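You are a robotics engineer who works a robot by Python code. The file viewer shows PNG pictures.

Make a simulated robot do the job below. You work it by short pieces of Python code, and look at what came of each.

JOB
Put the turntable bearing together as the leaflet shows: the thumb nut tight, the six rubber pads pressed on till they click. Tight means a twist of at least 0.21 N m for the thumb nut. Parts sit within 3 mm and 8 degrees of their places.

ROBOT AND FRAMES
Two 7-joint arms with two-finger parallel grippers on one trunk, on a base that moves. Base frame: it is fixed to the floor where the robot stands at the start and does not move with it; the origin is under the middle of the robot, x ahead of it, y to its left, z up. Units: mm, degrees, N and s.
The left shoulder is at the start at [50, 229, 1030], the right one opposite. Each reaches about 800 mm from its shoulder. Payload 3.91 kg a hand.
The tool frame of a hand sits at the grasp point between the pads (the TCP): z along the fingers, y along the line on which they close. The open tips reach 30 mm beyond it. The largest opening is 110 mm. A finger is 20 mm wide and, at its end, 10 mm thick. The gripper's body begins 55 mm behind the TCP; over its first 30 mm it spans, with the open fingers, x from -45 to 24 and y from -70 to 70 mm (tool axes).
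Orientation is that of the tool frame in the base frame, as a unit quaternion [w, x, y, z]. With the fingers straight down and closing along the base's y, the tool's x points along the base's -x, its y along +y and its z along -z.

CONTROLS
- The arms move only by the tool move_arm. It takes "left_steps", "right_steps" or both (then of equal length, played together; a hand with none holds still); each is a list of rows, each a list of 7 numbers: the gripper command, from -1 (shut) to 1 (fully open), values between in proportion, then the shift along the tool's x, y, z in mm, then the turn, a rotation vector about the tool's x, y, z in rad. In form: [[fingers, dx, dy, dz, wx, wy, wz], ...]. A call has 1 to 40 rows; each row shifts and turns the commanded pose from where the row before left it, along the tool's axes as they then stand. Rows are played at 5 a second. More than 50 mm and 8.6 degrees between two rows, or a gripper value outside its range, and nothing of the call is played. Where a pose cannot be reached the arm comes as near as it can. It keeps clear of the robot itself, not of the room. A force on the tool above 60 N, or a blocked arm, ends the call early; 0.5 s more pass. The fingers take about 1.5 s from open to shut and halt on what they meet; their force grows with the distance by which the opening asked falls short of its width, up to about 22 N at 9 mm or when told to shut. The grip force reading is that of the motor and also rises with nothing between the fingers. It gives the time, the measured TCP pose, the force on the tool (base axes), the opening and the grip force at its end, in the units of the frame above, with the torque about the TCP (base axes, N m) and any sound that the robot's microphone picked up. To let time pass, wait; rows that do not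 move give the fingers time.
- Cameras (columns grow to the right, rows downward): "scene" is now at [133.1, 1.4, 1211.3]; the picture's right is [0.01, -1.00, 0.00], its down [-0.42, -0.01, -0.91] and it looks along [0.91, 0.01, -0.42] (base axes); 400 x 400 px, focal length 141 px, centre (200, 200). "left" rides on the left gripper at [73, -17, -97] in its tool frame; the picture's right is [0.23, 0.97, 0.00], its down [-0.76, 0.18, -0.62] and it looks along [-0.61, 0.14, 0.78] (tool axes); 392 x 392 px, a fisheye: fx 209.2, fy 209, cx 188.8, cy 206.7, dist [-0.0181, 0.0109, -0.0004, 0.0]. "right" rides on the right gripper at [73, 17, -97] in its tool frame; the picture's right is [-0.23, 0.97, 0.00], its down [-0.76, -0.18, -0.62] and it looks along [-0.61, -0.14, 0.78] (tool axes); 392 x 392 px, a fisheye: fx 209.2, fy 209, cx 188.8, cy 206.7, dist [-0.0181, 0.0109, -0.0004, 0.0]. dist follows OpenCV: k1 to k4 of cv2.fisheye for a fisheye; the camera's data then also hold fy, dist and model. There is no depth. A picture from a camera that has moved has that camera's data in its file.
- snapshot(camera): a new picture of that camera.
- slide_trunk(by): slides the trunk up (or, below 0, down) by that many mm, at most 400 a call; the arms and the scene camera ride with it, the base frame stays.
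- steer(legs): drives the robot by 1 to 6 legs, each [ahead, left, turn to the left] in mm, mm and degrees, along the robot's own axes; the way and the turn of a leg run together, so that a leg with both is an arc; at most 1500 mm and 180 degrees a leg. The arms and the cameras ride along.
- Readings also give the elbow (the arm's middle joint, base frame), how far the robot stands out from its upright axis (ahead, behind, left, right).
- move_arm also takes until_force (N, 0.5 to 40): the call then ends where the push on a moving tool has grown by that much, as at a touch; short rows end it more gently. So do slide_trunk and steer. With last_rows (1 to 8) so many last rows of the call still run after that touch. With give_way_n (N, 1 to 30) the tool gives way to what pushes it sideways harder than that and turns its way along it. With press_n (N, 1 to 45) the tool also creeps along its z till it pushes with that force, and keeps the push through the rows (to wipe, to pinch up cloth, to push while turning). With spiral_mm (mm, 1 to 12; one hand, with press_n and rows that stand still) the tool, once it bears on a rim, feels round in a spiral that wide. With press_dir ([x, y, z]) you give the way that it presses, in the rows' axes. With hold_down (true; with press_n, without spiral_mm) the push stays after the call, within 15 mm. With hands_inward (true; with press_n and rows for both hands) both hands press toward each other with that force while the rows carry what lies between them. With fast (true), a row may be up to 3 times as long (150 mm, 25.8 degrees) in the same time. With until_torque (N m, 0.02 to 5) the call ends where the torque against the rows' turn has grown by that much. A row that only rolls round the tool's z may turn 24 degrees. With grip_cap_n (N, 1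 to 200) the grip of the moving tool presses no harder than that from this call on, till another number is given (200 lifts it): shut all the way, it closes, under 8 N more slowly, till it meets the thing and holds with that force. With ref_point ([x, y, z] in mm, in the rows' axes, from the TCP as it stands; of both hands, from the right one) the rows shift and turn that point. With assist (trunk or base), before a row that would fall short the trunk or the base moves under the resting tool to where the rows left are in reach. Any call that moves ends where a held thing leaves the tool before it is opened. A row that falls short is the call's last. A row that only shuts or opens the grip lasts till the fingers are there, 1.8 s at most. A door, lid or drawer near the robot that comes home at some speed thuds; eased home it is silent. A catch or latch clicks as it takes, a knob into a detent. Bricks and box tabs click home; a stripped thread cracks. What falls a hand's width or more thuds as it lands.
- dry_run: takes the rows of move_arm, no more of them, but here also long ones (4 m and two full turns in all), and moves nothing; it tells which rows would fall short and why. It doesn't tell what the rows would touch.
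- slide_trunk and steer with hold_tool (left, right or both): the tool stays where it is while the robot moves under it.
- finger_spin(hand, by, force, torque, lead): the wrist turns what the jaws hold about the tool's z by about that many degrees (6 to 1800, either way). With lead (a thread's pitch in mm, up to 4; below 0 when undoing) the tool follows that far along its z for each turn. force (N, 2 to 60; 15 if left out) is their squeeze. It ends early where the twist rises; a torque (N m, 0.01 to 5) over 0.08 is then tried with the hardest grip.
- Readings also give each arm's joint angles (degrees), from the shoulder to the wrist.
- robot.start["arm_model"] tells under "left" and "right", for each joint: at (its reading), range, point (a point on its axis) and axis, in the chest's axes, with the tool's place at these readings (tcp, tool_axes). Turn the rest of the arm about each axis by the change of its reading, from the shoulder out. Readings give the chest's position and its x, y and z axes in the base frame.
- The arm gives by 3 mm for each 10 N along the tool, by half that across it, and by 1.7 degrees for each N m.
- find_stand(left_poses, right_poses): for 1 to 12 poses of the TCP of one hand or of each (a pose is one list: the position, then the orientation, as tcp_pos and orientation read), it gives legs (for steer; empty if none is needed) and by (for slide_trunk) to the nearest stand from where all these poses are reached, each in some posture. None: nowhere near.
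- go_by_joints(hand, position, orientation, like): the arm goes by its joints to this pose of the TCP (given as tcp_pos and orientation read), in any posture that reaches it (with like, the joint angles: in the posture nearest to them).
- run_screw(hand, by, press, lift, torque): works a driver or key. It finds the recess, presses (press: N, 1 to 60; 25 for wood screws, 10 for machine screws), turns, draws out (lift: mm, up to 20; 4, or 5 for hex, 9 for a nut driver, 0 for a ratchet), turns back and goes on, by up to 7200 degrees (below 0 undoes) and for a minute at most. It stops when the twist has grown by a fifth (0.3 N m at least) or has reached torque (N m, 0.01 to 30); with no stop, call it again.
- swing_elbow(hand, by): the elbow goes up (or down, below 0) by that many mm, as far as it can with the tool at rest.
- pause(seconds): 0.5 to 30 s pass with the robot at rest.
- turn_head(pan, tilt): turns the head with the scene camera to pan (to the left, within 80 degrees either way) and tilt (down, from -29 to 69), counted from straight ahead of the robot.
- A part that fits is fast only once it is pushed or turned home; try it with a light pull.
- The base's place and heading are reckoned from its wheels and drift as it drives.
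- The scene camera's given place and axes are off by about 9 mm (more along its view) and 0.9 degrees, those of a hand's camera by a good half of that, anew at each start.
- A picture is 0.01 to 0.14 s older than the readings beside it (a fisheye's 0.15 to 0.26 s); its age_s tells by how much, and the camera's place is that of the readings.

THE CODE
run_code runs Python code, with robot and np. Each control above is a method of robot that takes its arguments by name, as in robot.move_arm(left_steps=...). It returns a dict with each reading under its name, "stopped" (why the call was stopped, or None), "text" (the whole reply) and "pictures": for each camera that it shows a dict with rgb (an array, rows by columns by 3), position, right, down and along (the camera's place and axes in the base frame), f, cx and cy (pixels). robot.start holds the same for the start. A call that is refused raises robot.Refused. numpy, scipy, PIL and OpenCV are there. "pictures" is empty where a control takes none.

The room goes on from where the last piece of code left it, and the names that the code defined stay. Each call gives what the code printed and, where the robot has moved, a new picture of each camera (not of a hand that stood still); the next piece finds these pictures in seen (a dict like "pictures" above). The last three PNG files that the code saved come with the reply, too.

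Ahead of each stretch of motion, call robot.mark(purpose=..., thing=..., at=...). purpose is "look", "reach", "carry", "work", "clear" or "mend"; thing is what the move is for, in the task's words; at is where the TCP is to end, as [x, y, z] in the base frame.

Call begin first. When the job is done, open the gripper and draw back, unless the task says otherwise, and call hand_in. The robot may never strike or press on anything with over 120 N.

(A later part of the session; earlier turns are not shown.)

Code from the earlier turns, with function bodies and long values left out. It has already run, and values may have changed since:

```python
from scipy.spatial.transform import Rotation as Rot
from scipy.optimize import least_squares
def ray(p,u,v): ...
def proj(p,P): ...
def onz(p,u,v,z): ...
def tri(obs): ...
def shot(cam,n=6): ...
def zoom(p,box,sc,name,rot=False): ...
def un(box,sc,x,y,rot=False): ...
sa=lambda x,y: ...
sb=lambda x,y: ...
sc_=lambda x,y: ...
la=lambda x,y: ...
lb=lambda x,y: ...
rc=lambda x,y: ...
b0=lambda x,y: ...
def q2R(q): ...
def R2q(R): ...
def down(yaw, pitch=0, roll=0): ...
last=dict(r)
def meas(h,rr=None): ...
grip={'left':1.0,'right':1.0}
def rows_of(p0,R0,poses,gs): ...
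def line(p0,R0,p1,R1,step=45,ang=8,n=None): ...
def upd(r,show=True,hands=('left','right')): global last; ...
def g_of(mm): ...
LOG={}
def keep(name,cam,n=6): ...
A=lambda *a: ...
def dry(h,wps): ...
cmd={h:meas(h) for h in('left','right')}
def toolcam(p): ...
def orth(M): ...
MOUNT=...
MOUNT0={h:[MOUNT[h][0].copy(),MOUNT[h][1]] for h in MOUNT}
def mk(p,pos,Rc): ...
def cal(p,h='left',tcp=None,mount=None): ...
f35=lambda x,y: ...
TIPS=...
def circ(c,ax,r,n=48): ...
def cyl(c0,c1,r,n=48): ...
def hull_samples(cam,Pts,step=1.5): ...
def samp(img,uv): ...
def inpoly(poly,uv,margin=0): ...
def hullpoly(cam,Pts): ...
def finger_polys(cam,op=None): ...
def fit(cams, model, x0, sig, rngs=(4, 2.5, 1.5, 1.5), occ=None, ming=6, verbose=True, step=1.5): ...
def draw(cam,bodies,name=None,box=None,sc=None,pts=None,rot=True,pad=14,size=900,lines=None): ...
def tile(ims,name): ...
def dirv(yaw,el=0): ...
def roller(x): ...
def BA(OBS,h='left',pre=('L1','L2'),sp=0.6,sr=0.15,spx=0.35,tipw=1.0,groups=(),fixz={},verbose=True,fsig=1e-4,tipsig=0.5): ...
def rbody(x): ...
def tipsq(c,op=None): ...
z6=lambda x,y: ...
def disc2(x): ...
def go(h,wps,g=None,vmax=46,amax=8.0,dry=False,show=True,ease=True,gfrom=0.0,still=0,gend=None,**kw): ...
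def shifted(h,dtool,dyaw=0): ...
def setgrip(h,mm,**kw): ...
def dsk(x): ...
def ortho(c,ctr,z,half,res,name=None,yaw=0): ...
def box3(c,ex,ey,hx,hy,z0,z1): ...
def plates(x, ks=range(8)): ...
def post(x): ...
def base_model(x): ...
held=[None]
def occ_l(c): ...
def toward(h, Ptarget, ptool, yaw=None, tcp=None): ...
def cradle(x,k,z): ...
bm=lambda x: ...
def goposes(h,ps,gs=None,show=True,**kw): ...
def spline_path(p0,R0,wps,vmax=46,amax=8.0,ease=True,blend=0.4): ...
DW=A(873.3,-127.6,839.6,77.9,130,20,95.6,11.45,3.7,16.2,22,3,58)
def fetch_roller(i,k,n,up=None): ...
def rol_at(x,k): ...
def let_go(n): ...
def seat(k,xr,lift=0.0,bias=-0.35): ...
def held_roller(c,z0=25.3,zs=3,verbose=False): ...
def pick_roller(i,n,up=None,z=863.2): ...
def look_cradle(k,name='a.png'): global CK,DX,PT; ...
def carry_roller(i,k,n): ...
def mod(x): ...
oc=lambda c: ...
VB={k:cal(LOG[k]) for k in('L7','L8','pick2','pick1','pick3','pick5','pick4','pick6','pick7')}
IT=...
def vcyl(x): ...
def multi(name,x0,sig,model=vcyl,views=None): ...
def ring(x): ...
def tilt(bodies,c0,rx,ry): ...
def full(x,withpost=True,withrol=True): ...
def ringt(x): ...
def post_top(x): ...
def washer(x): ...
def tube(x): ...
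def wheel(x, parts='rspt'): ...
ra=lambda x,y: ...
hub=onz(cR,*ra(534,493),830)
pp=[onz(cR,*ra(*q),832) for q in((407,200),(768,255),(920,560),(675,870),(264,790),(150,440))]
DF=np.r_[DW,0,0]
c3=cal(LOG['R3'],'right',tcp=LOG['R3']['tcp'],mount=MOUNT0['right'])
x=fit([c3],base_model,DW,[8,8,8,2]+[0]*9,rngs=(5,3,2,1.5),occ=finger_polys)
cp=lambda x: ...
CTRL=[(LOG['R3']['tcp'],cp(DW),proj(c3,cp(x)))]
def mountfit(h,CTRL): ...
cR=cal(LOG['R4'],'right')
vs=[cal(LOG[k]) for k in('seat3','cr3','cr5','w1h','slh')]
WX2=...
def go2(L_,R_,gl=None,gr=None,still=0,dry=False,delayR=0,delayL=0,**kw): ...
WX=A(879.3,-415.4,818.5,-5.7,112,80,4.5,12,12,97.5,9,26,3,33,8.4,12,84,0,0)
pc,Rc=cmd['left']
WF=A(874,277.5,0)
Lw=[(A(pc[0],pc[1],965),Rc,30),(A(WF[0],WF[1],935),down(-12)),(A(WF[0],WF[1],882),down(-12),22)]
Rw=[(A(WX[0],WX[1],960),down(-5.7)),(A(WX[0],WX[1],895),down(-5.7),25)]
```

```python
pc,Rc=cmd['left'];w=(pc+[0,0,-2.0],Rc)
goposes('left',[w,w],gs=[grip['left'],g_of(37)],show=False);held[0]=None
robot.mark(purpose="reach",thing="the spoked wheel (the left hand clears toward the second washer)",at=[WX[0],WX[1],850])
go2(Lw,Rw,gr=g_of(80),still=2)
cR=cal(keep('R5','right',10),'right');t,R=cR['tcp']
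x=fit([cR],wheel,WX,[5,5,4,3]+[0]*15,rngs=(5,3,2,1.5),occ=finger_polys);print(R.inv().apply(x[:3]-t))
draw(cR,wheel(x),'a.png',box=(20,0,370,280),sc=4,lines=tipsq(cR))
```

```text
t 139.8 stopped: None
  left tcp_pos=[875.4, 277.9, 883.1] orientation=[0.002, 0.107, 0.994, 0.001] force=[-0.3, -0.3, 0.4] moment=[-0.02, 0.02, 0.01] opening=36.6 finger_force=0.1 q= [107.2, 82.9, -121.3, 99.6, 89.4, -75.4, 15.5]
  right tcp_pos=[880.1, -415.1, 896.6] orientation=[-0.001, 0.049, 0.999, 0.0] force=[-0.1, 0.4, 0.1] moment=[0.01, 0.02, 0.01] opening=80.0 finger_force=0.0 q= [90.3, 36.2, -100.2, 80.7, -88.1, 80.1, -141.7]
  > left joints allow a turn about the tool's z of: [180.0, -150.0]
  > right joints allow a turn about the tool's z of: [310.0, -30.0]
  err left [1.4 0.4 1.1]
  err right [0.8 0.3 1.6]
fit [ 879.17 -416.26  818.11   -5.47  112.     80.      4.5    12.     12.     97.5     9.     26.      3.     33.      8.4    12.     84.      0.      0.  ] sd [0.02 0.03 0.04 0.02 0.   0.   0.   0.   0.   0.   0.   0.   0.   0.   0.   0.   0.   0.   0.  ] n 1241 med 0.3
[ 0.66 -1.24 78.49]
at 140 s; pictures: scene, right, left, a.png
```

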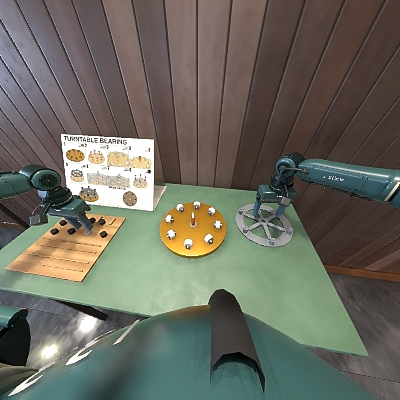

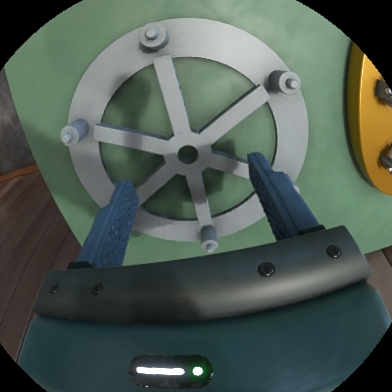

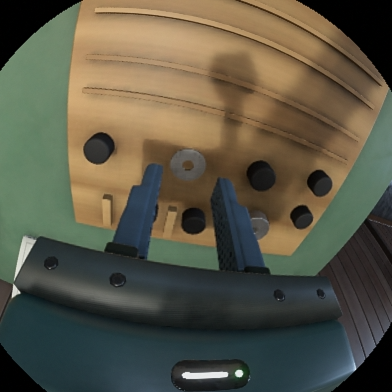

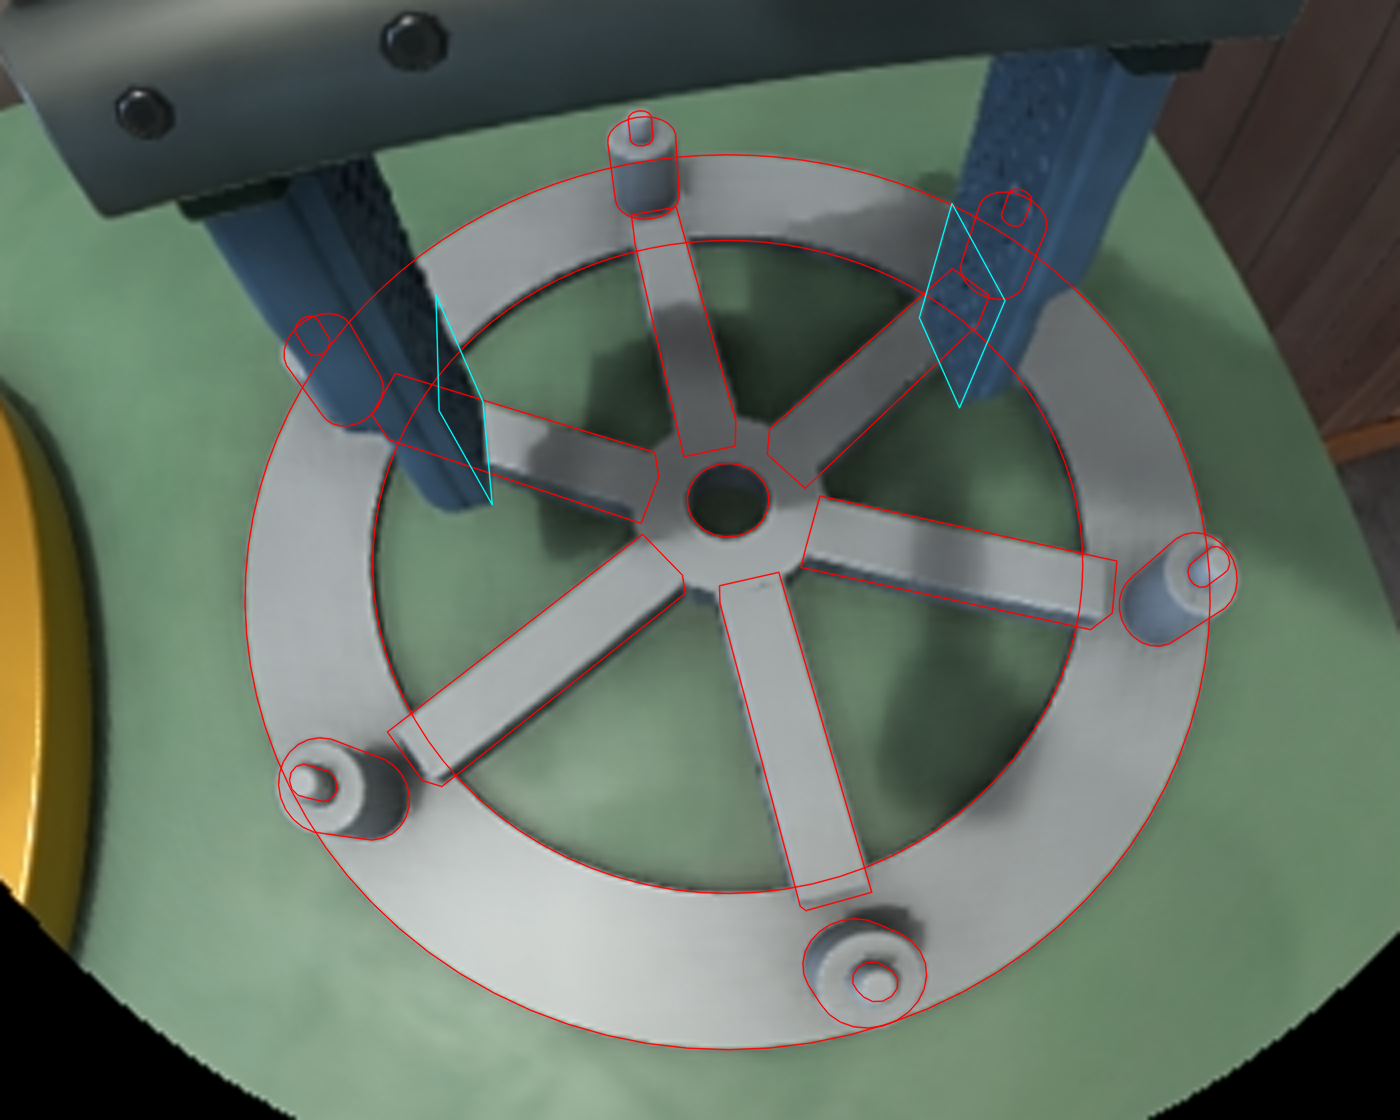

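```python
x2=fit([cR],wheel,x,[1,1,0,1,1,1,0,1,1,1,.5,2,.5,2,.5,1,0,0,0],rngs=(2,1.5,1.5),occ=finger_polys)
WX=x2.copy();print(R.inv().apply(x2[:3]-t))
keep('w2','left',10)
w=shifted('right',[0.7,-1.2,46.3],0.2);pc,Rc=cmd['right'];d=w[0]-pc
goposes('right',[(pc+A(d[0],d[1],0)*min(1,f*3)+A(0,0,d[2])*f,w[1]) for f in(.08,.19,.3,.41,.52,.63,.74,.84,.92,.97,1)],until_force=6)
if not last['stopped']: setgrip('right',0)
cR=cal(keep('R6','right',10),'right');t,R=cR['tcp']
x=fit([cR],wheel,WX,[5,5,4,3]+[0]*15,rngs=(4,3,2,1.5),occ=finger_polys);print(R.inv().apply(x[:3]-t))
draw(cR,wheel(x),'a.png',box=(100,110,280,260),sc=6,lines=tipsq(cR))
```

```text
fit [ 879.54 -416.42  818.11   -5.45  112.01   80.67    4.5    13.47    8.95   98.24    9.1    25.41    3.74   31.62    8.64   10.57   84.      0.      0.  ] sd [0.04 0.02 0.   0.02 0.03 0.04 0.   0.09 0.19 0.07 0.04 0.2  0.08 0.31 0.06 0.21 0.   0.   0.  ] n 1299 med 0.22
[ 0.28 -1.36 78.49]
t 142.2 stopped: None
  right tcp_pos=[879.1, -415.1, 849.3] orientation=[-0.001, 0.049, 0.999, 0.001] force=[-0.2, 0.1, 0.6] moment=[0.02, 0.0, -0.02] opening=80.0 finger_force=0.1 q= [85.6, 35.2, -101.5, 78.6, -90.7, 75.5, -142.2]
  > right joints allow a turn about the tool's z of: [310.0, -30.0]
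  err [0.71 1.42 0.6 ] [ 0.12  0.11 -0.12] moved [ -1.    0.  -47.3]
t 147.4 stopped: None
  right tcp_pos=[879.4, -415.0, 849.3] orientation=[-0.001, 0.049, 0.999, 0.001] force=[0.4, -0.5, 0.6] moment=[-0.02, 0.03, 0.02] opening=62.3 finger_force=22.3 q= [85.6, 35.2, -101.5, 78.5, -90.7, 75.6, -142.3]
  > right joints allow a turn about the tool's z of: [310.0, -30.0]
fit [ 880.72 -415.37  817.37   -5.13  112.01   80.67    4.5    13.47    8.95   98.24    9.1    25.41    3.74   31.62    8.64   10.57   84.      0.      0.  ] sd [0.02 0.02 0.03 0.02 0.   0.   0.   0.   0.   0.   0.   0.   0.   0.   0.   0.   0.   0.   0.  ] n 1381 med 0.26
[-1.42 -0.3  31.92]
at 149 s; pictures: scene, right, a.png
```

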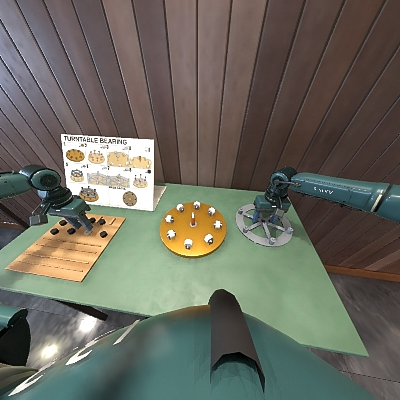

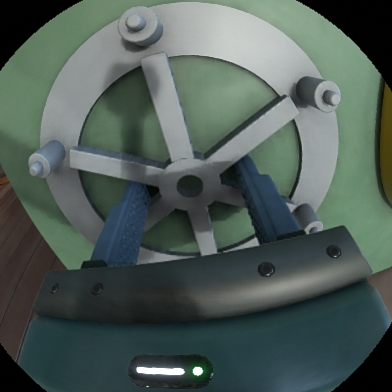

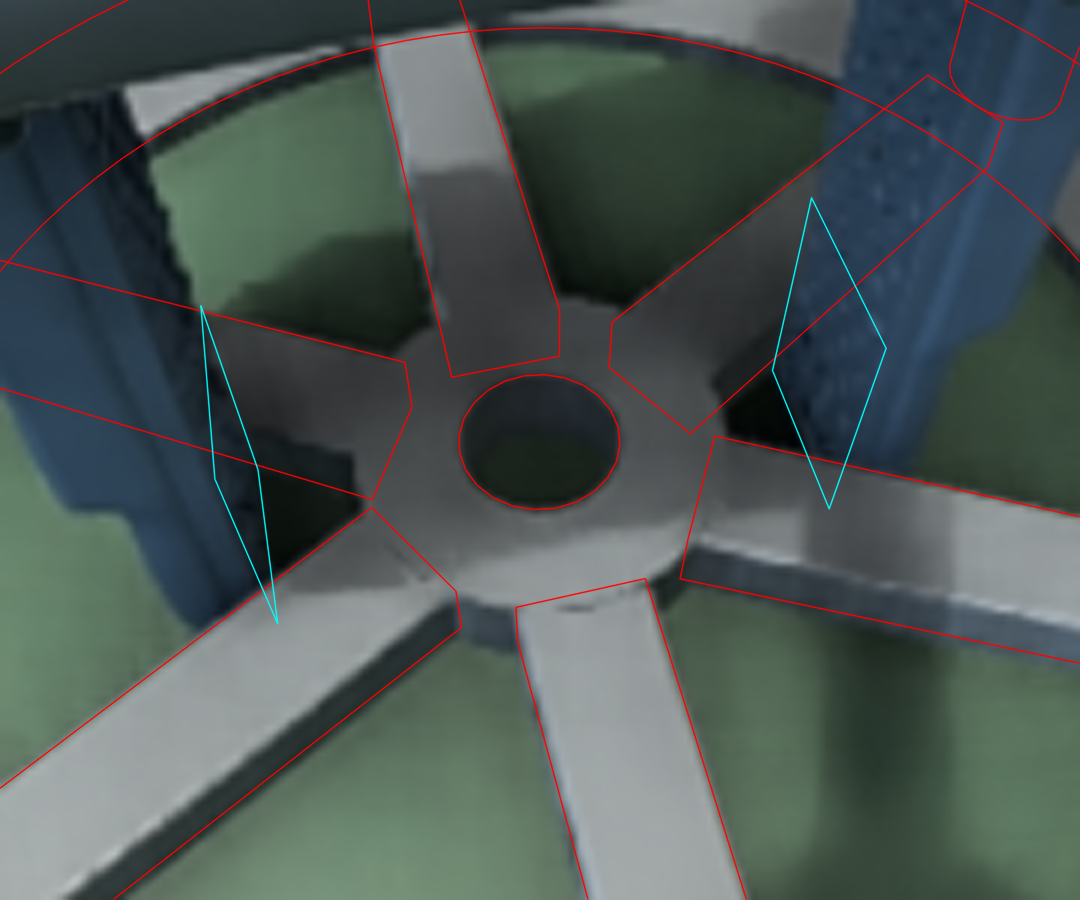

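```python
pc,Rc=cmd['right'];YW=17.6
Ww=[(pc+[0,0,12],Rc,8),(A(pc[0],pc[1],962),Rc,28),(A(873,-127,962),down(YW),36),(A(873,-127,948),down(YW),12)]
go('right',Ww,dry=True)
dry('right',Ww+[(A(873,-127,895),down(YW))])
```

```text
16 every row is in reach
Traceback (most recent call last):
  File "code77", line 5, in <module>
    dry('right',Ww+[(A(873,-127,895),down(YW))])
    ~~~^^^^^^^^^^^^^^^^^^^^^^^^^^^^^^^^^^^^^^^^^
  File "code13", line 7, in dry
    p0,R0=cmd[h];rows=rows_of(p0,R0,wps,[grip[h]]*len(wps));print(robot.dry_run(**{h+'_steps':rows})['text'])
                      ~~~~~~~^^^^^^^^^^^^^^^^^^^^^^^^^^^^^^
  File "code9", line 19, in rows_of
    for (p1,R1),g in zip(poses,gs):
        ^^^^^^^
ValueError: too many values to unpack (expected 2)
at 151 s; pictures: scene
```

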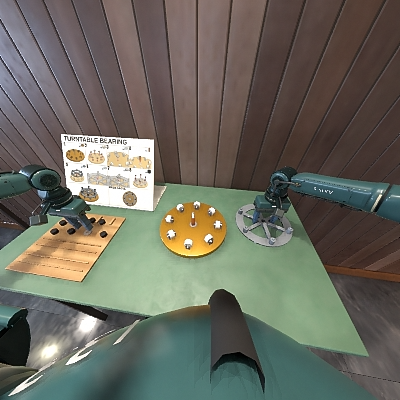

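```python
dry('right',[w_[:2] for w_ in Ww]+[(A(873,-127,895),down(YW))])
robot.mark(purpose="carry",thing="the spoked wheel onto the sleeve",at=[874,-126,900])
go('right',[(pc+[0,0,10],Rc,7),(A(pc[0],pc[1],945),Rc,28)],still=1)
cR=cal(keep('R7','right',8),'right');t,R=cR['tcp']
x0=WX.copy();x0[:3]=t+R.apply([-1.4,-0.3,31.9]);x0[3]=-5.1
x=fit([cR],wheel,x0,[5,5,4,3]+[0]*13+[3,3],rngs=(5,3,2,1.5),occ=finger_polys);print(R.inv().apply(x[:3]-t))
```

```text
every row is in reach
t 154.6 stopped: None
  right tcp_pos=[879.1, -415.0, 944.5] orientation=[-0.001, 0.049, 0.999, 0.001] force=[1.0, -0.3, -5.0] moment=[0.0, -0.01, -0.01] opening=61.8 finger_force=22.1 q= [94.1, 37.1, -97.3, 81.9, -86.0, 85.8, -141.6]
  > right joints allow a turn about the tool's z of: [310.0, -30.0]
  err [ 0.71  1.52 -0.5 ] [ 0.12  0.11 -0.12] moved [-0.3  0.  95.2]
fit [ 880.33 -415.36  912.79   -5.18  112.01   80.67    4.5    13.47    8.95   98.24    9.1    25.41    3.74   31.62    8.64   10.57   84.     -0.01   -0.4 ] sd [0.02 0.02 0.03 0.02 0.   0.   0.   0.   0.   0.   0.   0.   0.   0.   0.   0.   0.   0.03 0.03] n 1380 med 0.27
[-1.33 -0.3  31.71]
at 156 s; pictures: scene, right
```

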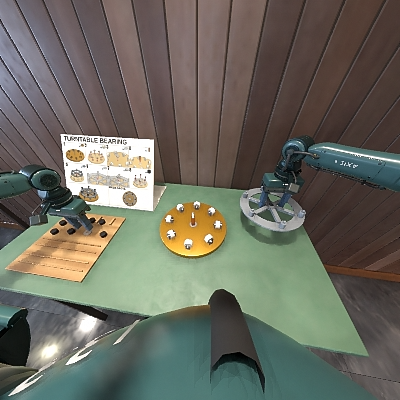

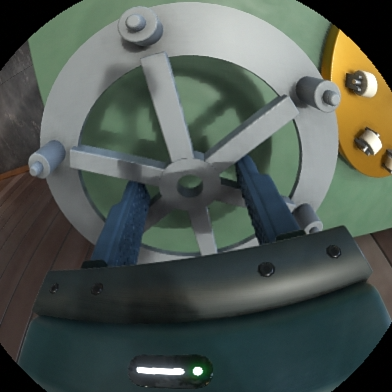

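```python
go('right',[(A(875,-270,962),down(6)),(A(872.3,-128,955),down(YW))],vmax=38,still=2)
cR=cal(keep('R8','right',10),'right');t,R=cR['tcp']
x0=WX.copy();x0[:3]=t+R.apply([-1.4,-0.3,31.9]);x0[3]=YW+0.3
xw=fit([cR],wheel,x0,[5,5,4,3]+[0]*13+[3,3],rngs=(3,2,1.5),occ=finger_polys);print(R.inv().apply(xw[:3]-t))
draw(cR,wheel(xw)+full(DF),'a.png',box=(20,0,370,280),sc=4)
zoom(cR,(20,0,370,280),4,'b.png',True)
```

```text
t 160.1 stopped: None
  right tcp_pos=[873.4, -128.2, 953.8] orientation=[0.001, -0.154, 0.988, -0.001] force=[0.6, 0.5, -4.4] moment=[-0.01, 0.02, 0.02] opening=61.8 finger_force=21.6 q= [94.8, -1.5, -95.2, 70.4, -83.9, 86.7, -137.8]
  > right joints allow a turn about the tool's z of: [310.0, -30.0]
  err [ 1.1 -0.2 -1.2] [-0.1  -0.13  0.12] moved [ -5.7 286.8   9.3]
fit [ 874.87 -128.12  922.09   18.18  112.01   80.67    4.5    13.47    8.95   98.24    9.1    25.41    3.74   31.62    8.64   10.57   84.     -0.04   -0.56] sd [0.02 0.02 0.04 0.02 0.   0.   0.   0.   0.   0.   0.   0.   0.   0.   0.   0.   0.   0.03 0.04] n 1355 med 0.3
[-1.37 -0.3  31.71]
at 161 s; pictures: scene, right, a.png, b.png
```

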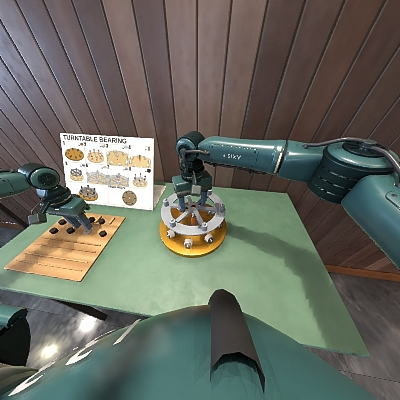

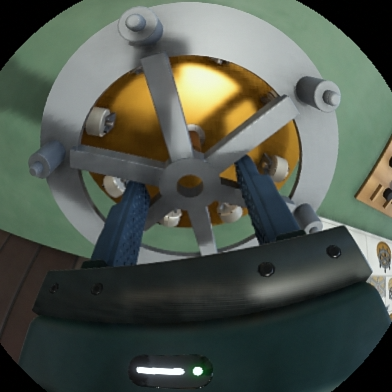

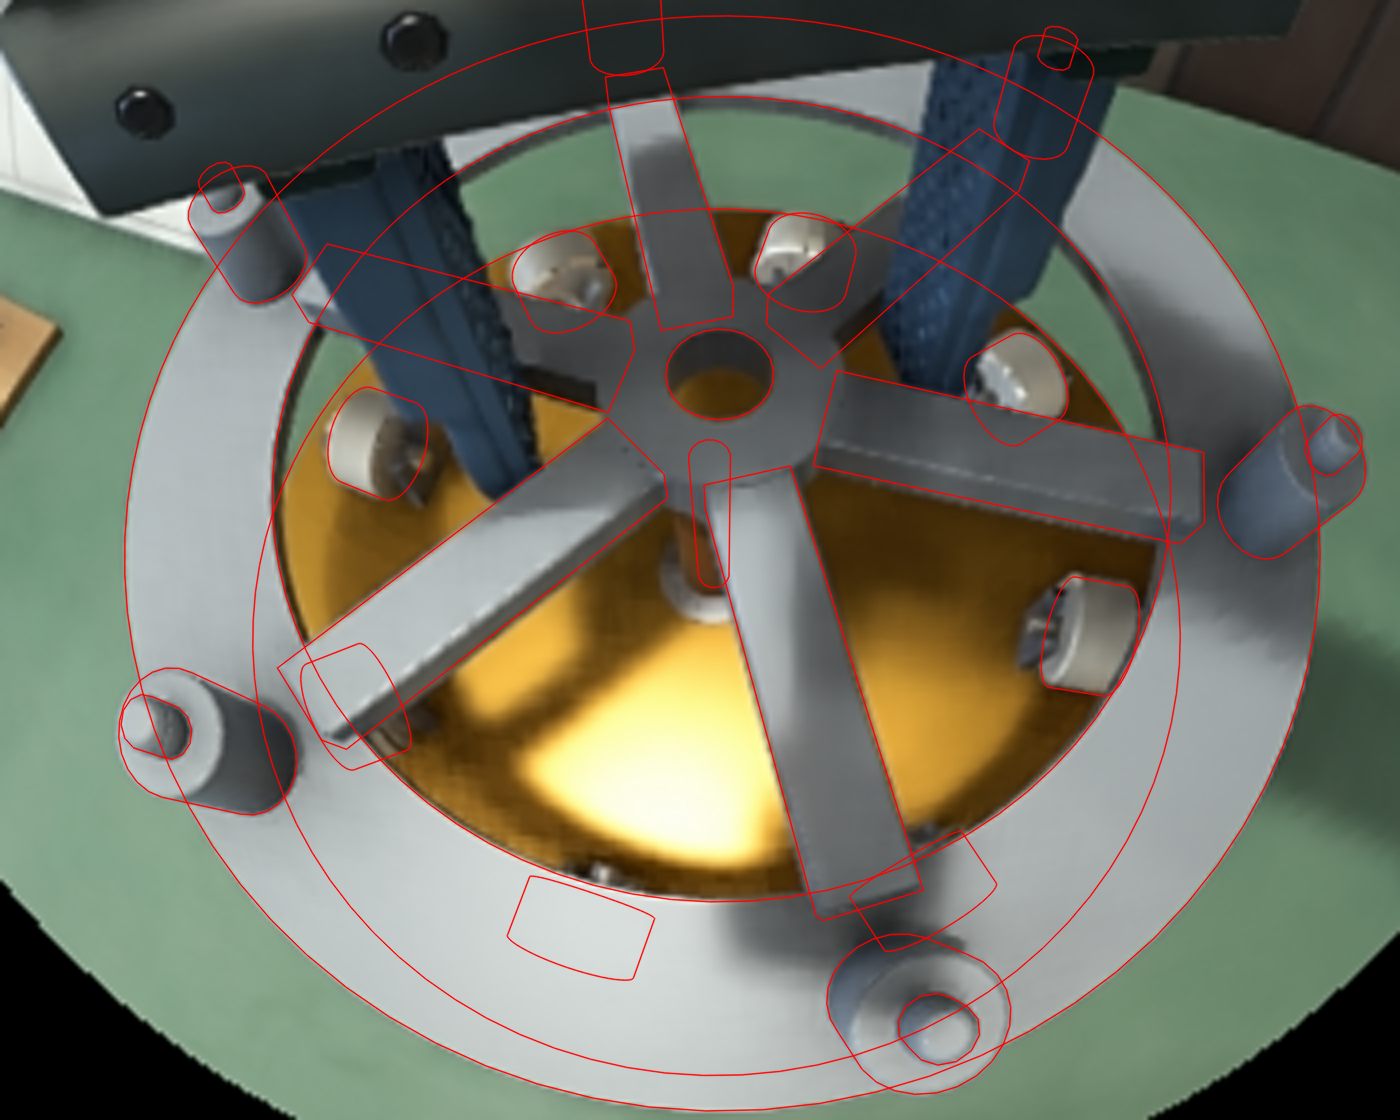

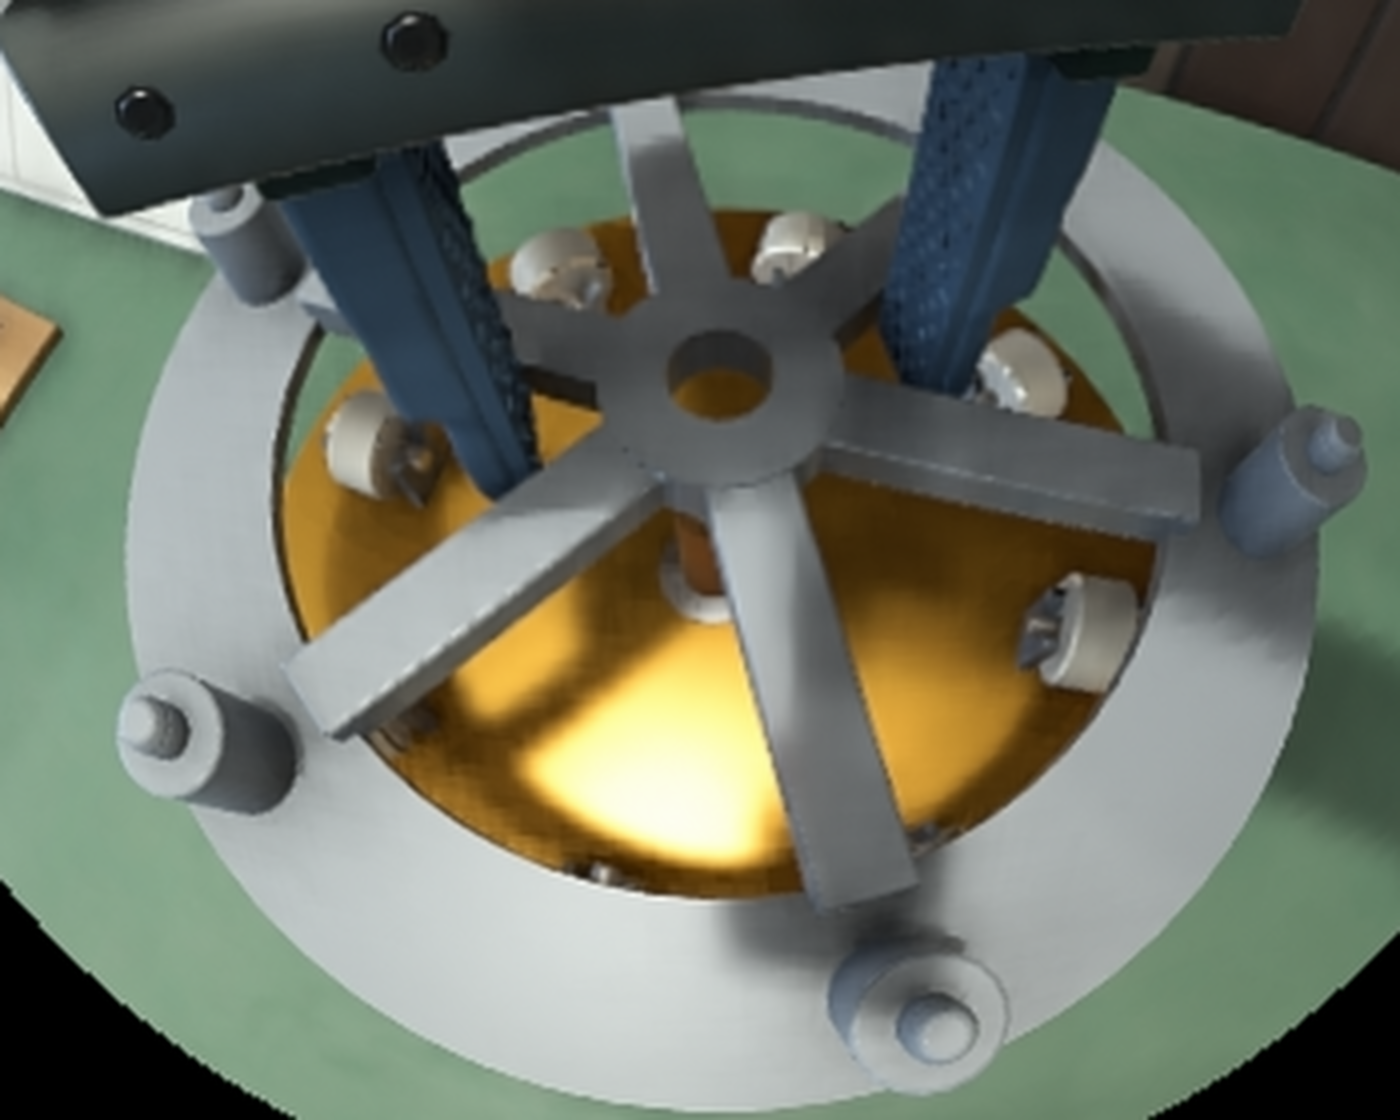

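```python
def occ_w(c,xw):
    o=finger_polys(c);B=wheel(xw)
    o+=[hullpoly(c,b[0]) for b in B[2:-1]];o.append(hullpoly(c,cyl(xw[:3],xw[:3]+[0,0,11],21,24)))
    for k in range(24):
        P_=[xw[:3]+r_*dirv(a)+[0,0,z] for r_ in(79.5,112.5) for a in(15*k,15*k+7.5,15*k+15) for z in(0,5)];o.append(hullpoly(c,np.array(P_)))
    return o
def full2(x):
    c0=x[:3];sl=cyl(c0+[0,0,2],c0+[0,0,44.3],7.9,24)
    return full(x,False)+tilt([(cyl(c0,c0+[0,0,2],14),[sl]),(sl,[])],c0,x[13],x[14])
x=fit([cR],full2,DF,[5,5,5,2]+[0]*9+[.3,.3],rngs=(3,2,1.5,1.5),occ=lambda c:occ_w(c,xw))
def axis_at(x,z): return x[:3]+Rot.from_rotvec(np.radians([x[13],x[14],0])).apply([0,0,z])
d=axis_at(x,44.3)-xw[:3];print('sleeve top from wheel underside',d)
pc,Rc=cmd['right']
ps=[(pc+A(d[0],d[1],0)*min(1,f*3.5)+A(0,0,(d[2]+4.0)*f),Rc) for f in(.1,.22,.35,.48,.61,.74,.86,.95,1,1,1)]
goposes('right',ps,until_force=6)
cR=cal(keep('R9','right',10),'right');t,R=cR['tcp']
x0[:3]=t+R.apply([-1.4,-0.3,31.7])
xw=fit([cR],wheel,x0,[5,5,4,3]+[0]*13+[3,3],rngs=(3,2,1.5),occ=finger_polys);print(R.inv().apply(xw[:3]-t))
x=fit([cR],full2,x,[5,5,5,2]+[0]*9+[.3,.3],rngs=(3,2,1.5,1.5),occ=lambda c:occ_w(c,xw))
print('sleeve top from wheel underside',axis_at(x,44.3)-xw[:3])
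draw(cR,wheel(xw)[-1:]+full2(x)[-1:]+post(x),'a.png',box=(160,150,220,220),sc=13)
zoom(cR,(160,150,220,220),13,'b.png',True)
```

```text
fit [ 874.48 -125.93  838.1    78.2   130.     20.     95.6    11.45    3.7    16.2    22.      4.     66.     -0.14   -0.04] sd [0.11 0.08 0.19 0.06 0.   0.   0.   0.   0.   0.   0.   0.   0.   0.09 0.11] n 254 med 0.21
sleeve top from wheel underside [ -0.42   2.3  -39.69]
t 165.7 stopped: None
  right tcp_pos=[872.2, -125.6, 919.4] orientation=[0.001, -0.154, 0.988, -0.001] force=[0.7, -0.4, -5.2] moment=[0.0, 0.0, 0.0] opening=61.8 finger_force=22.1 q= [91.5, -1.9, -97.4, 70.3, -86.3, 83.6, -137.4]
  > right joints allow a turn about the tool's z of: [310.0, -30.0]
  err [0.32 0.1  0.09] [-0.1  -0.13  0.12] moved [ -1.2   2.6 -34.4]
fit [ 873.69 -125.52  887.72   18.2   112.01   80.67    4.5    13.47    8.95   98.24    9.1    25.41    3.74   31.62    8.64   10.57   84.     -0.05   -0.57] sd [0.02 0.02 0.04 0.02 0.   0.   0.   0.   0.   0.   0.   0.   0.   0.   0.   0.   0.   0.03 0.03] n 1354 med 0.31
[-1.4  -0.31 31.68]
fit [ 874.04 -125.06  840.38   78.28  130.     20.     95.6    11.45    3.7    16.2    22.      4.     66.      0.14    0.22] sd [0.17 0.14 0.38 0.1  0.   0.   0.   0.   0.   0.   0.   0.   0.   0.2  0.14] n 178 med 0.24
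sleeve top from wheel underside [ 0.52  0.35 -3.04]
at 167 s; pictures: scene, right, a.png, b.png
```

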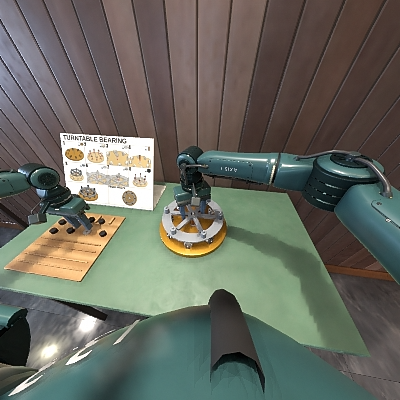

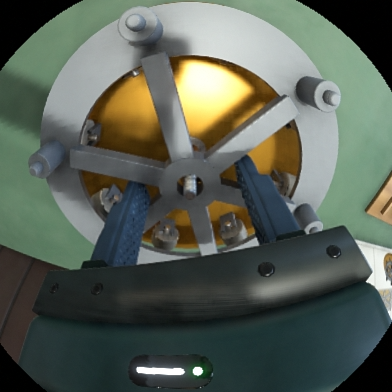

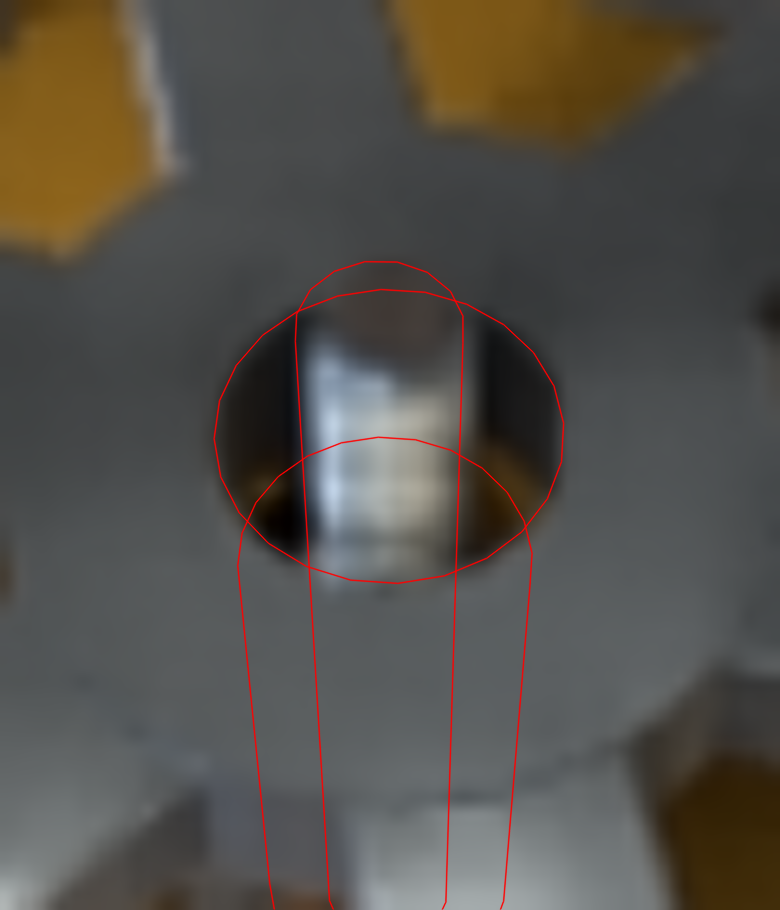

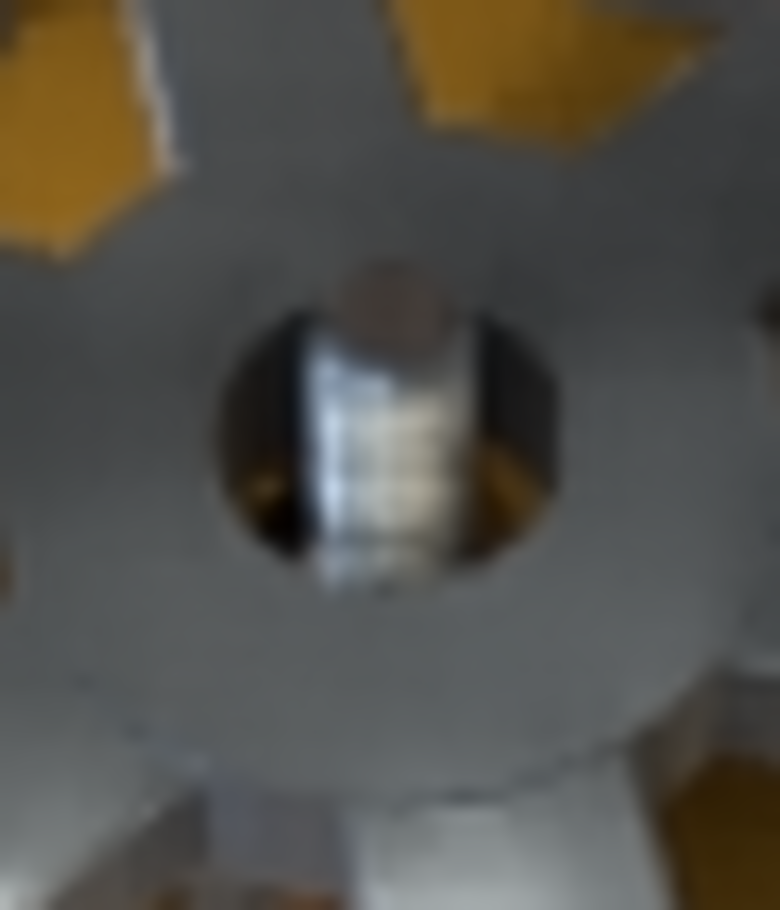

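```python
pc,Rc=cmd['right'];d=A(0.6,0,0)
goposes('right',[(pc+d+[0,0,-z],Rc) for z in(1,2.5,4,5.5,7.5,10,12.5,14.5,16,17.3,18.3,19)],until_force=4.5)
cR=cal(keep('R10','right',10),'right');t,R=cR['tcp']
zoom(cR,(140,130,240,230),9,'b.png',True)
```

```text
t 171.7 stopped: None
  right tcp_pos=[873.2, -124.8, 902.6] orientation=[-0.001, -0.153, 0.988, 0.0] force=[0.4, 0.1, 1.4] moment=[0.08, 0.19, 0.02] opening=61.8 finger_force=21.4 q= [89.8, -2.3, -98.3, 69.4, -87.1, 82.2, -137.9]
  > right joints allow a turn about the tool's z of: [310.0, -30.0]
  err [0.72 0.9  2.29] [-0.02  0.11  0.01] moved [  1.    0.8 -16.8]
at 173 s; pictures: scene, right, b.png
```

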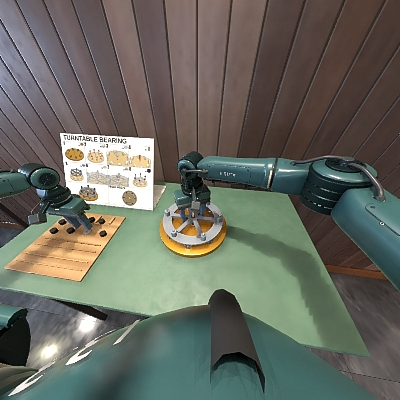

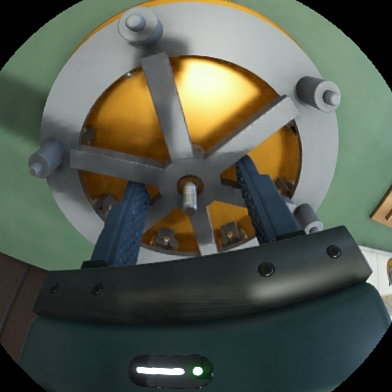

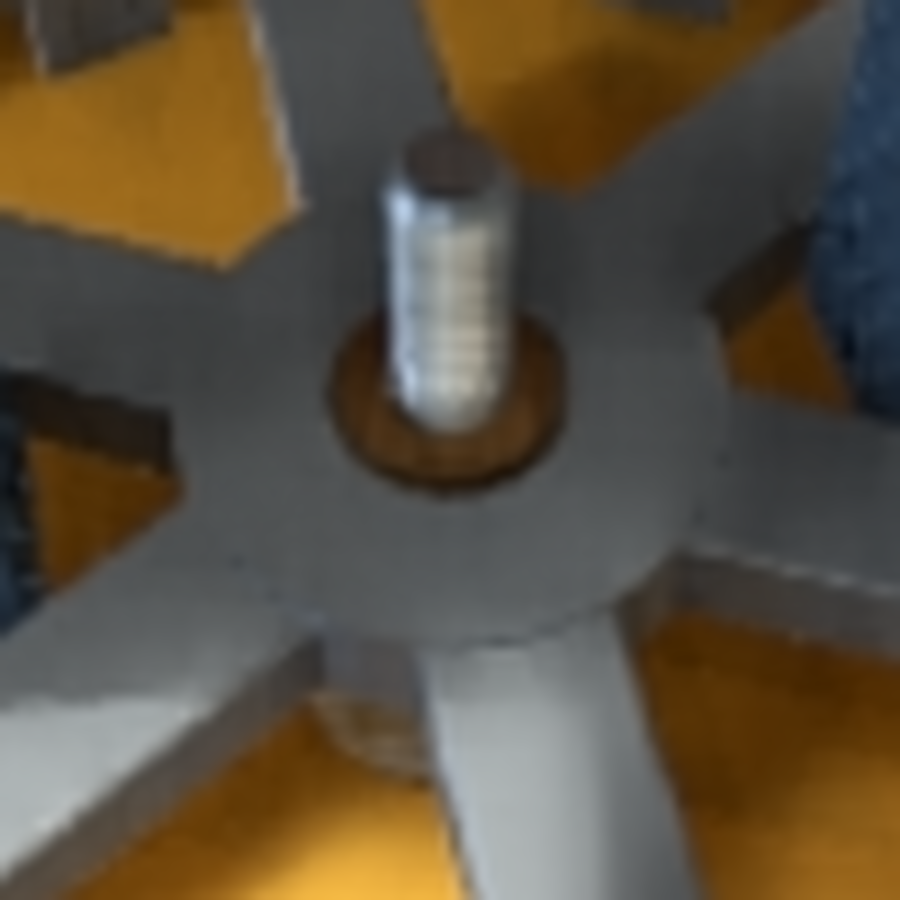

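```python
robot.mark(purpose="clear",thing="the spoked wheel",at=[810,-450,1000])
setgrip('right',80)
pc,Rc=cmd['right']
go('right',[(A(pc[0],pc[1],975),Rc,28),(A(810,-450,1000),down(-6))])
c=cal(keep('w2','left',12));c=cal(LOG['w2'],tcp=meas('left'));t,R=c['tcp'];VB['w2']=c
xw=fit([c],washer,[874,277.5,825.3,14,4.4,2],[4,4,4,0,0,0],rngs=(4,2,1.5,1.2),occ=finger_polys,step=1);print('washer',R.inv().apply(xw[:3]-t))
xr_=fit([c],ring,[874,277.5,826.3,13.87,4.42],[4,4,4,0,0],rngs=(4,2,1.5,1.2),occ=finger_polys,step=1);print('washer top',R.inv().apply(xr_[:3]-t))
for n in('pA','pD','pE','pF'): x=fit([c],vcyl,[*IT[n][:2],824.3,11,12.5],[4,4,4,0,0],rngs=(4,2,1.5),occ=finger_polys,step=1)
draw(c,washer(xw),'a.png',box=(130,110,250,240),sc=8,lines=tipsq(c))
```

```text
t 173.6 stopped: None
  right tcp_pos=[874.2, -125.3, 902.1] orientation=[-0.001, -0.153, 0.988, 0.001] force=[-0.8, -0.3, 0.5] moment=[0.01, 0.0, 0.0] opening=80.0 finger_force=0.1 q= [89.7, -2.3, -98.3, 69.4, -87.2, 82.2, -137.9]
  > right joints allow a turn about the tool's z of: [310.0, -30.0]
t 176.3 stopped: None
  right tcp_pos=[810.2, -450.0, 1000.6] orientation=[-0.001, 0.052, 0.999, 0.001] force=[0.3, -0.9, -1.3] moment=[0.02, 0.02, -0.01] opening=80.0 finger_force=0.0 q= [102.0, 51.0, -96.3, 98.1, -82.0, 92.0, -139.0]
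  > right joints allow a turn about the tool's z of: [310.0, -30.0]
  err [0.2 0.  0.6] [0.12 0.11 0.04] moved [ -64.  -324.7   98.5]
fit [876.6  278.72 823.78  14.     4.4    2.  ] sd [0.31 0.08 0.61 0.   0.   0.  ] n 109 med 0.2
washer [-0.45  0.75 59.53]
fit [874.28 278.61 828.43  13.87   4.42] sd [0.28 0.06 0.56 0.   0.  ] n 141 med 0.13
washer top [ 1.76  0.16 54.86]
fit [856.9  209.75 824.49  11.    12.5 ] sd [0.18 0.2  0.42 0.   0.  ] n 101 med 0.11
fit [880.22 338.62 824.1   11.    12.5 ] sd [0.28 0.21 0.48 0.   0.  ] n 96 med 0.14
fit [924.27 394.93 825.69  11.    12.5 ] sd [0.59 0.55 0.67 0.   0.  ] n 76 med 0.14
fit [883.2  400.39 824.83  11.    12.5 ] sd [0.35 0.51 0.6  0.   0.  ] n 83 med 0.15
at 176 s; pictures: scene, right, a.png
```

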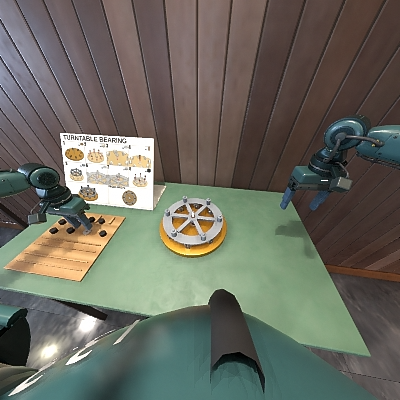

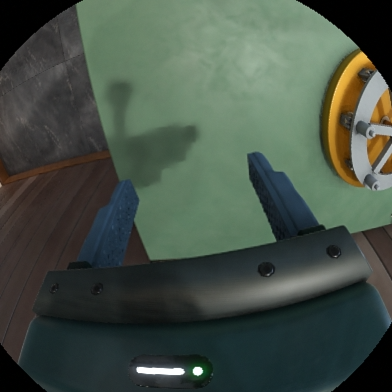

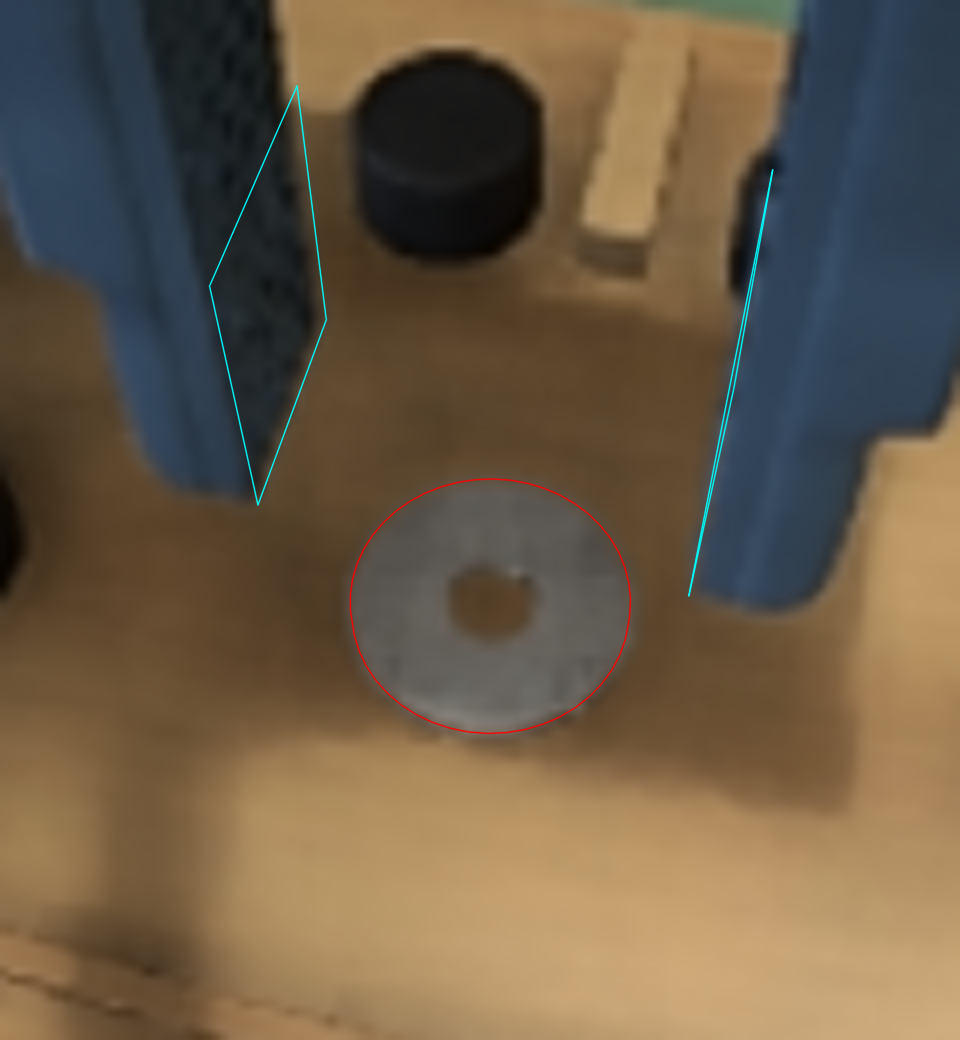

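```python
robot.mark(purpose="reach",thing="the second washer",at=[875,278,854.5])
pc,Rc=cmd['left'];d=meas('left')[1].apply([0.4,0.2,0])
goposes('left',[(pc+d+[0,0,-z],Rc) for z in(3,7.5,12.5,17.5,21.5,24.3,26,27.2,28.2,29.2,30.2,31.2,32.2,33.2)],until_force=2.5)
c=cal(keep('w2t','left',10));t,R=c['tcp']
xw=fit([c],washer,[*(t+R.apply([0,0.4,29])),14,4.4,2],[4,4,0,0.3,0,0],rngs=(4,2,1.5,1.2),occ=finger_polys,step=1);print('washer',R.inv().apply(xw[:3]-t))
for n in('pA','pD'): x=fit([c],vcyl,[*IT[n][:2],824.3,11,12.5],[4,4,4,0,0],rngs=(4,2,1.5),occ=finger_polys,step=1)
draw(c,washer(xw),'a.png',box=(140,140,240,220),sc=10,lines=tipsq(c))
```

```text
t 178.4 stopped: stopped in row 8 (left hand): the force on the tool changed by as much as was asked; the commanded pose now lies on the row's line, as far along as the tool got
  left tcp_pos=[873.2, 277.0, 857.7] orientation=[0.002, 0.107, 0.994, 0.001] force=[-1.0, -0.1, 0.5] moment=[0.02, -0.01, -0.01] opening=36.6 finger_force=0.1 q= [104.3, 82.1, -121.8, 98.9, 89.0, -72.0, 15.8]
  > left joints allow a turn about the tool's z of: [180.0, -150.0]
  > stopped in row 8 (left hand): the force on the tool changed by as much as was asked; the commanded pose now lies on the row's line, as far along as the tool got
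  err [-0.45 -0.78  8.9 ] [ 0.09 -0.24 -0.29] moved [ -2.3  -0.9 -25.6]
fit [871.85 277.76 828.7   13.61   4.4    2.  ] sd [0.07 0.05 0.   0.04 0.   0.  ] n 124 med 0.16
washer [ 1.59  0.38 28.99]
fit [855.38 209.25 824.78  11.    12.5 ] sd [0.15 0.17 0.29 0.   0.  ] n 115 med 0.14
fit [878.27 337.6  824.44  11.    12.5 ] sd [0.24 0.18 0.34 0.   0.  ] n 108 med 0.14
at 178 s; pictures: scene, left, a.png
```

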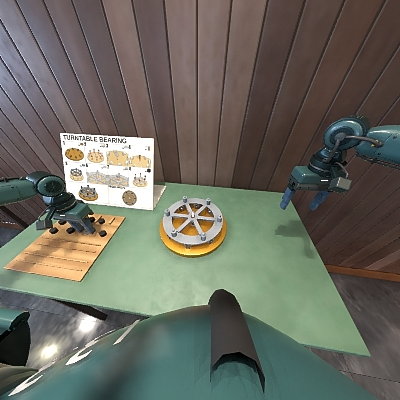

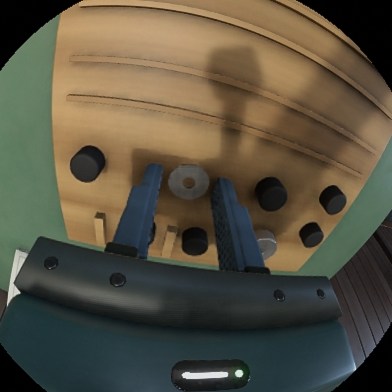

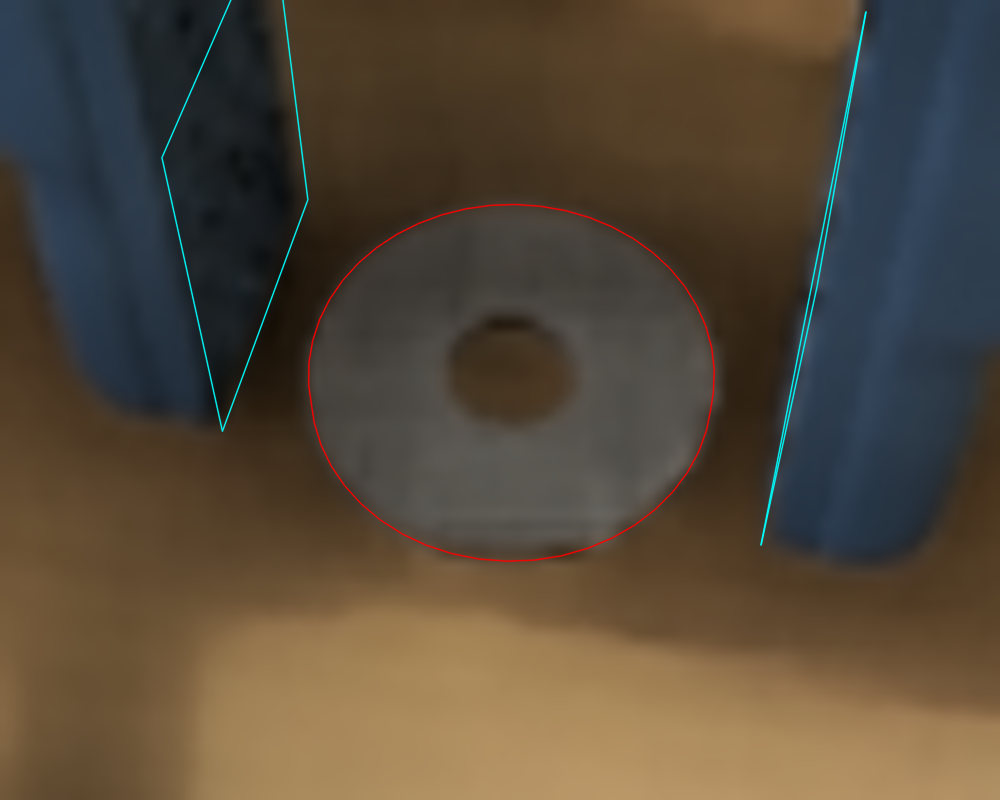

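```python
g0=grip['left'];g1=g_of(19)
r=upd(robot.move_arm(left_steps=[[g0,0,0,0,0,0,0],[g0,0,0,0,0,0,0],[g1,0,0,0,0,0,0]],press_n=2.5),hands=('left',));grip['left']=g1
c=cal(keep('w2g','left',10));t,R=c['tcp']
xw=fit([c],washer,[*(t+R.apply([0,0.4,32])),14,4.4,2],[4,4,2,0,0,0],rngs=(4,2,1.5,1.2),occ=finger_polys,step=1);print('washer',R.inv().apply(xw[:3]-t))
for n in('pA','pD'): x=fit([c],vcyl,[*IT[n][:2],824.3,11,12.5],[4,4,4,0,0],rngs=(4,2,1.5),occ=finger_polys,step=1);print(R.inv().apply(x[:3]-t))
draw(c,washer(xw),'a.png',box=(140,140,240,220),sc=10,lines=tipsq(c))
```

```text
t 180.3 stopped: None
  left tcp_pos=[873.5, 277.4, 858.9] orientation=[0.002, 0.104, 0.995, 0.0] force=[0.1, 0.0, 2.8] moment=[0.0, 0.03, 0.02] opening=25.3 finger_force=13.1 q= [104.1, 82.1, -121.6, 98.6, 89.2, -72.0, 15.8]
  > left joints allow a turn about the tool's z of: [180.0, -150.0]
fit [873.63 278.42 824.26  14.     4.4    2.  ] sd [0.35 0.1  0.56 0.   0.   0.  ] n 78 med 0.23
washer [ 0.22  1.01 34.64]
fit [855.38 209.11 826.05  11.    12.5 ] sd [0.15 0.17 0.29 0.   0.  ] n 116 med 0.15
[  3.73 -70.57  32.8 ]
fit [878.36 337.28 825.88  11.    12.5 ] sd [0.24 0.18 0.35 0.   0.  ] n 108 med 0.14
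[ 7.75 59.58 33.02]
at 180 s; pictures: scene, left, a.png
```

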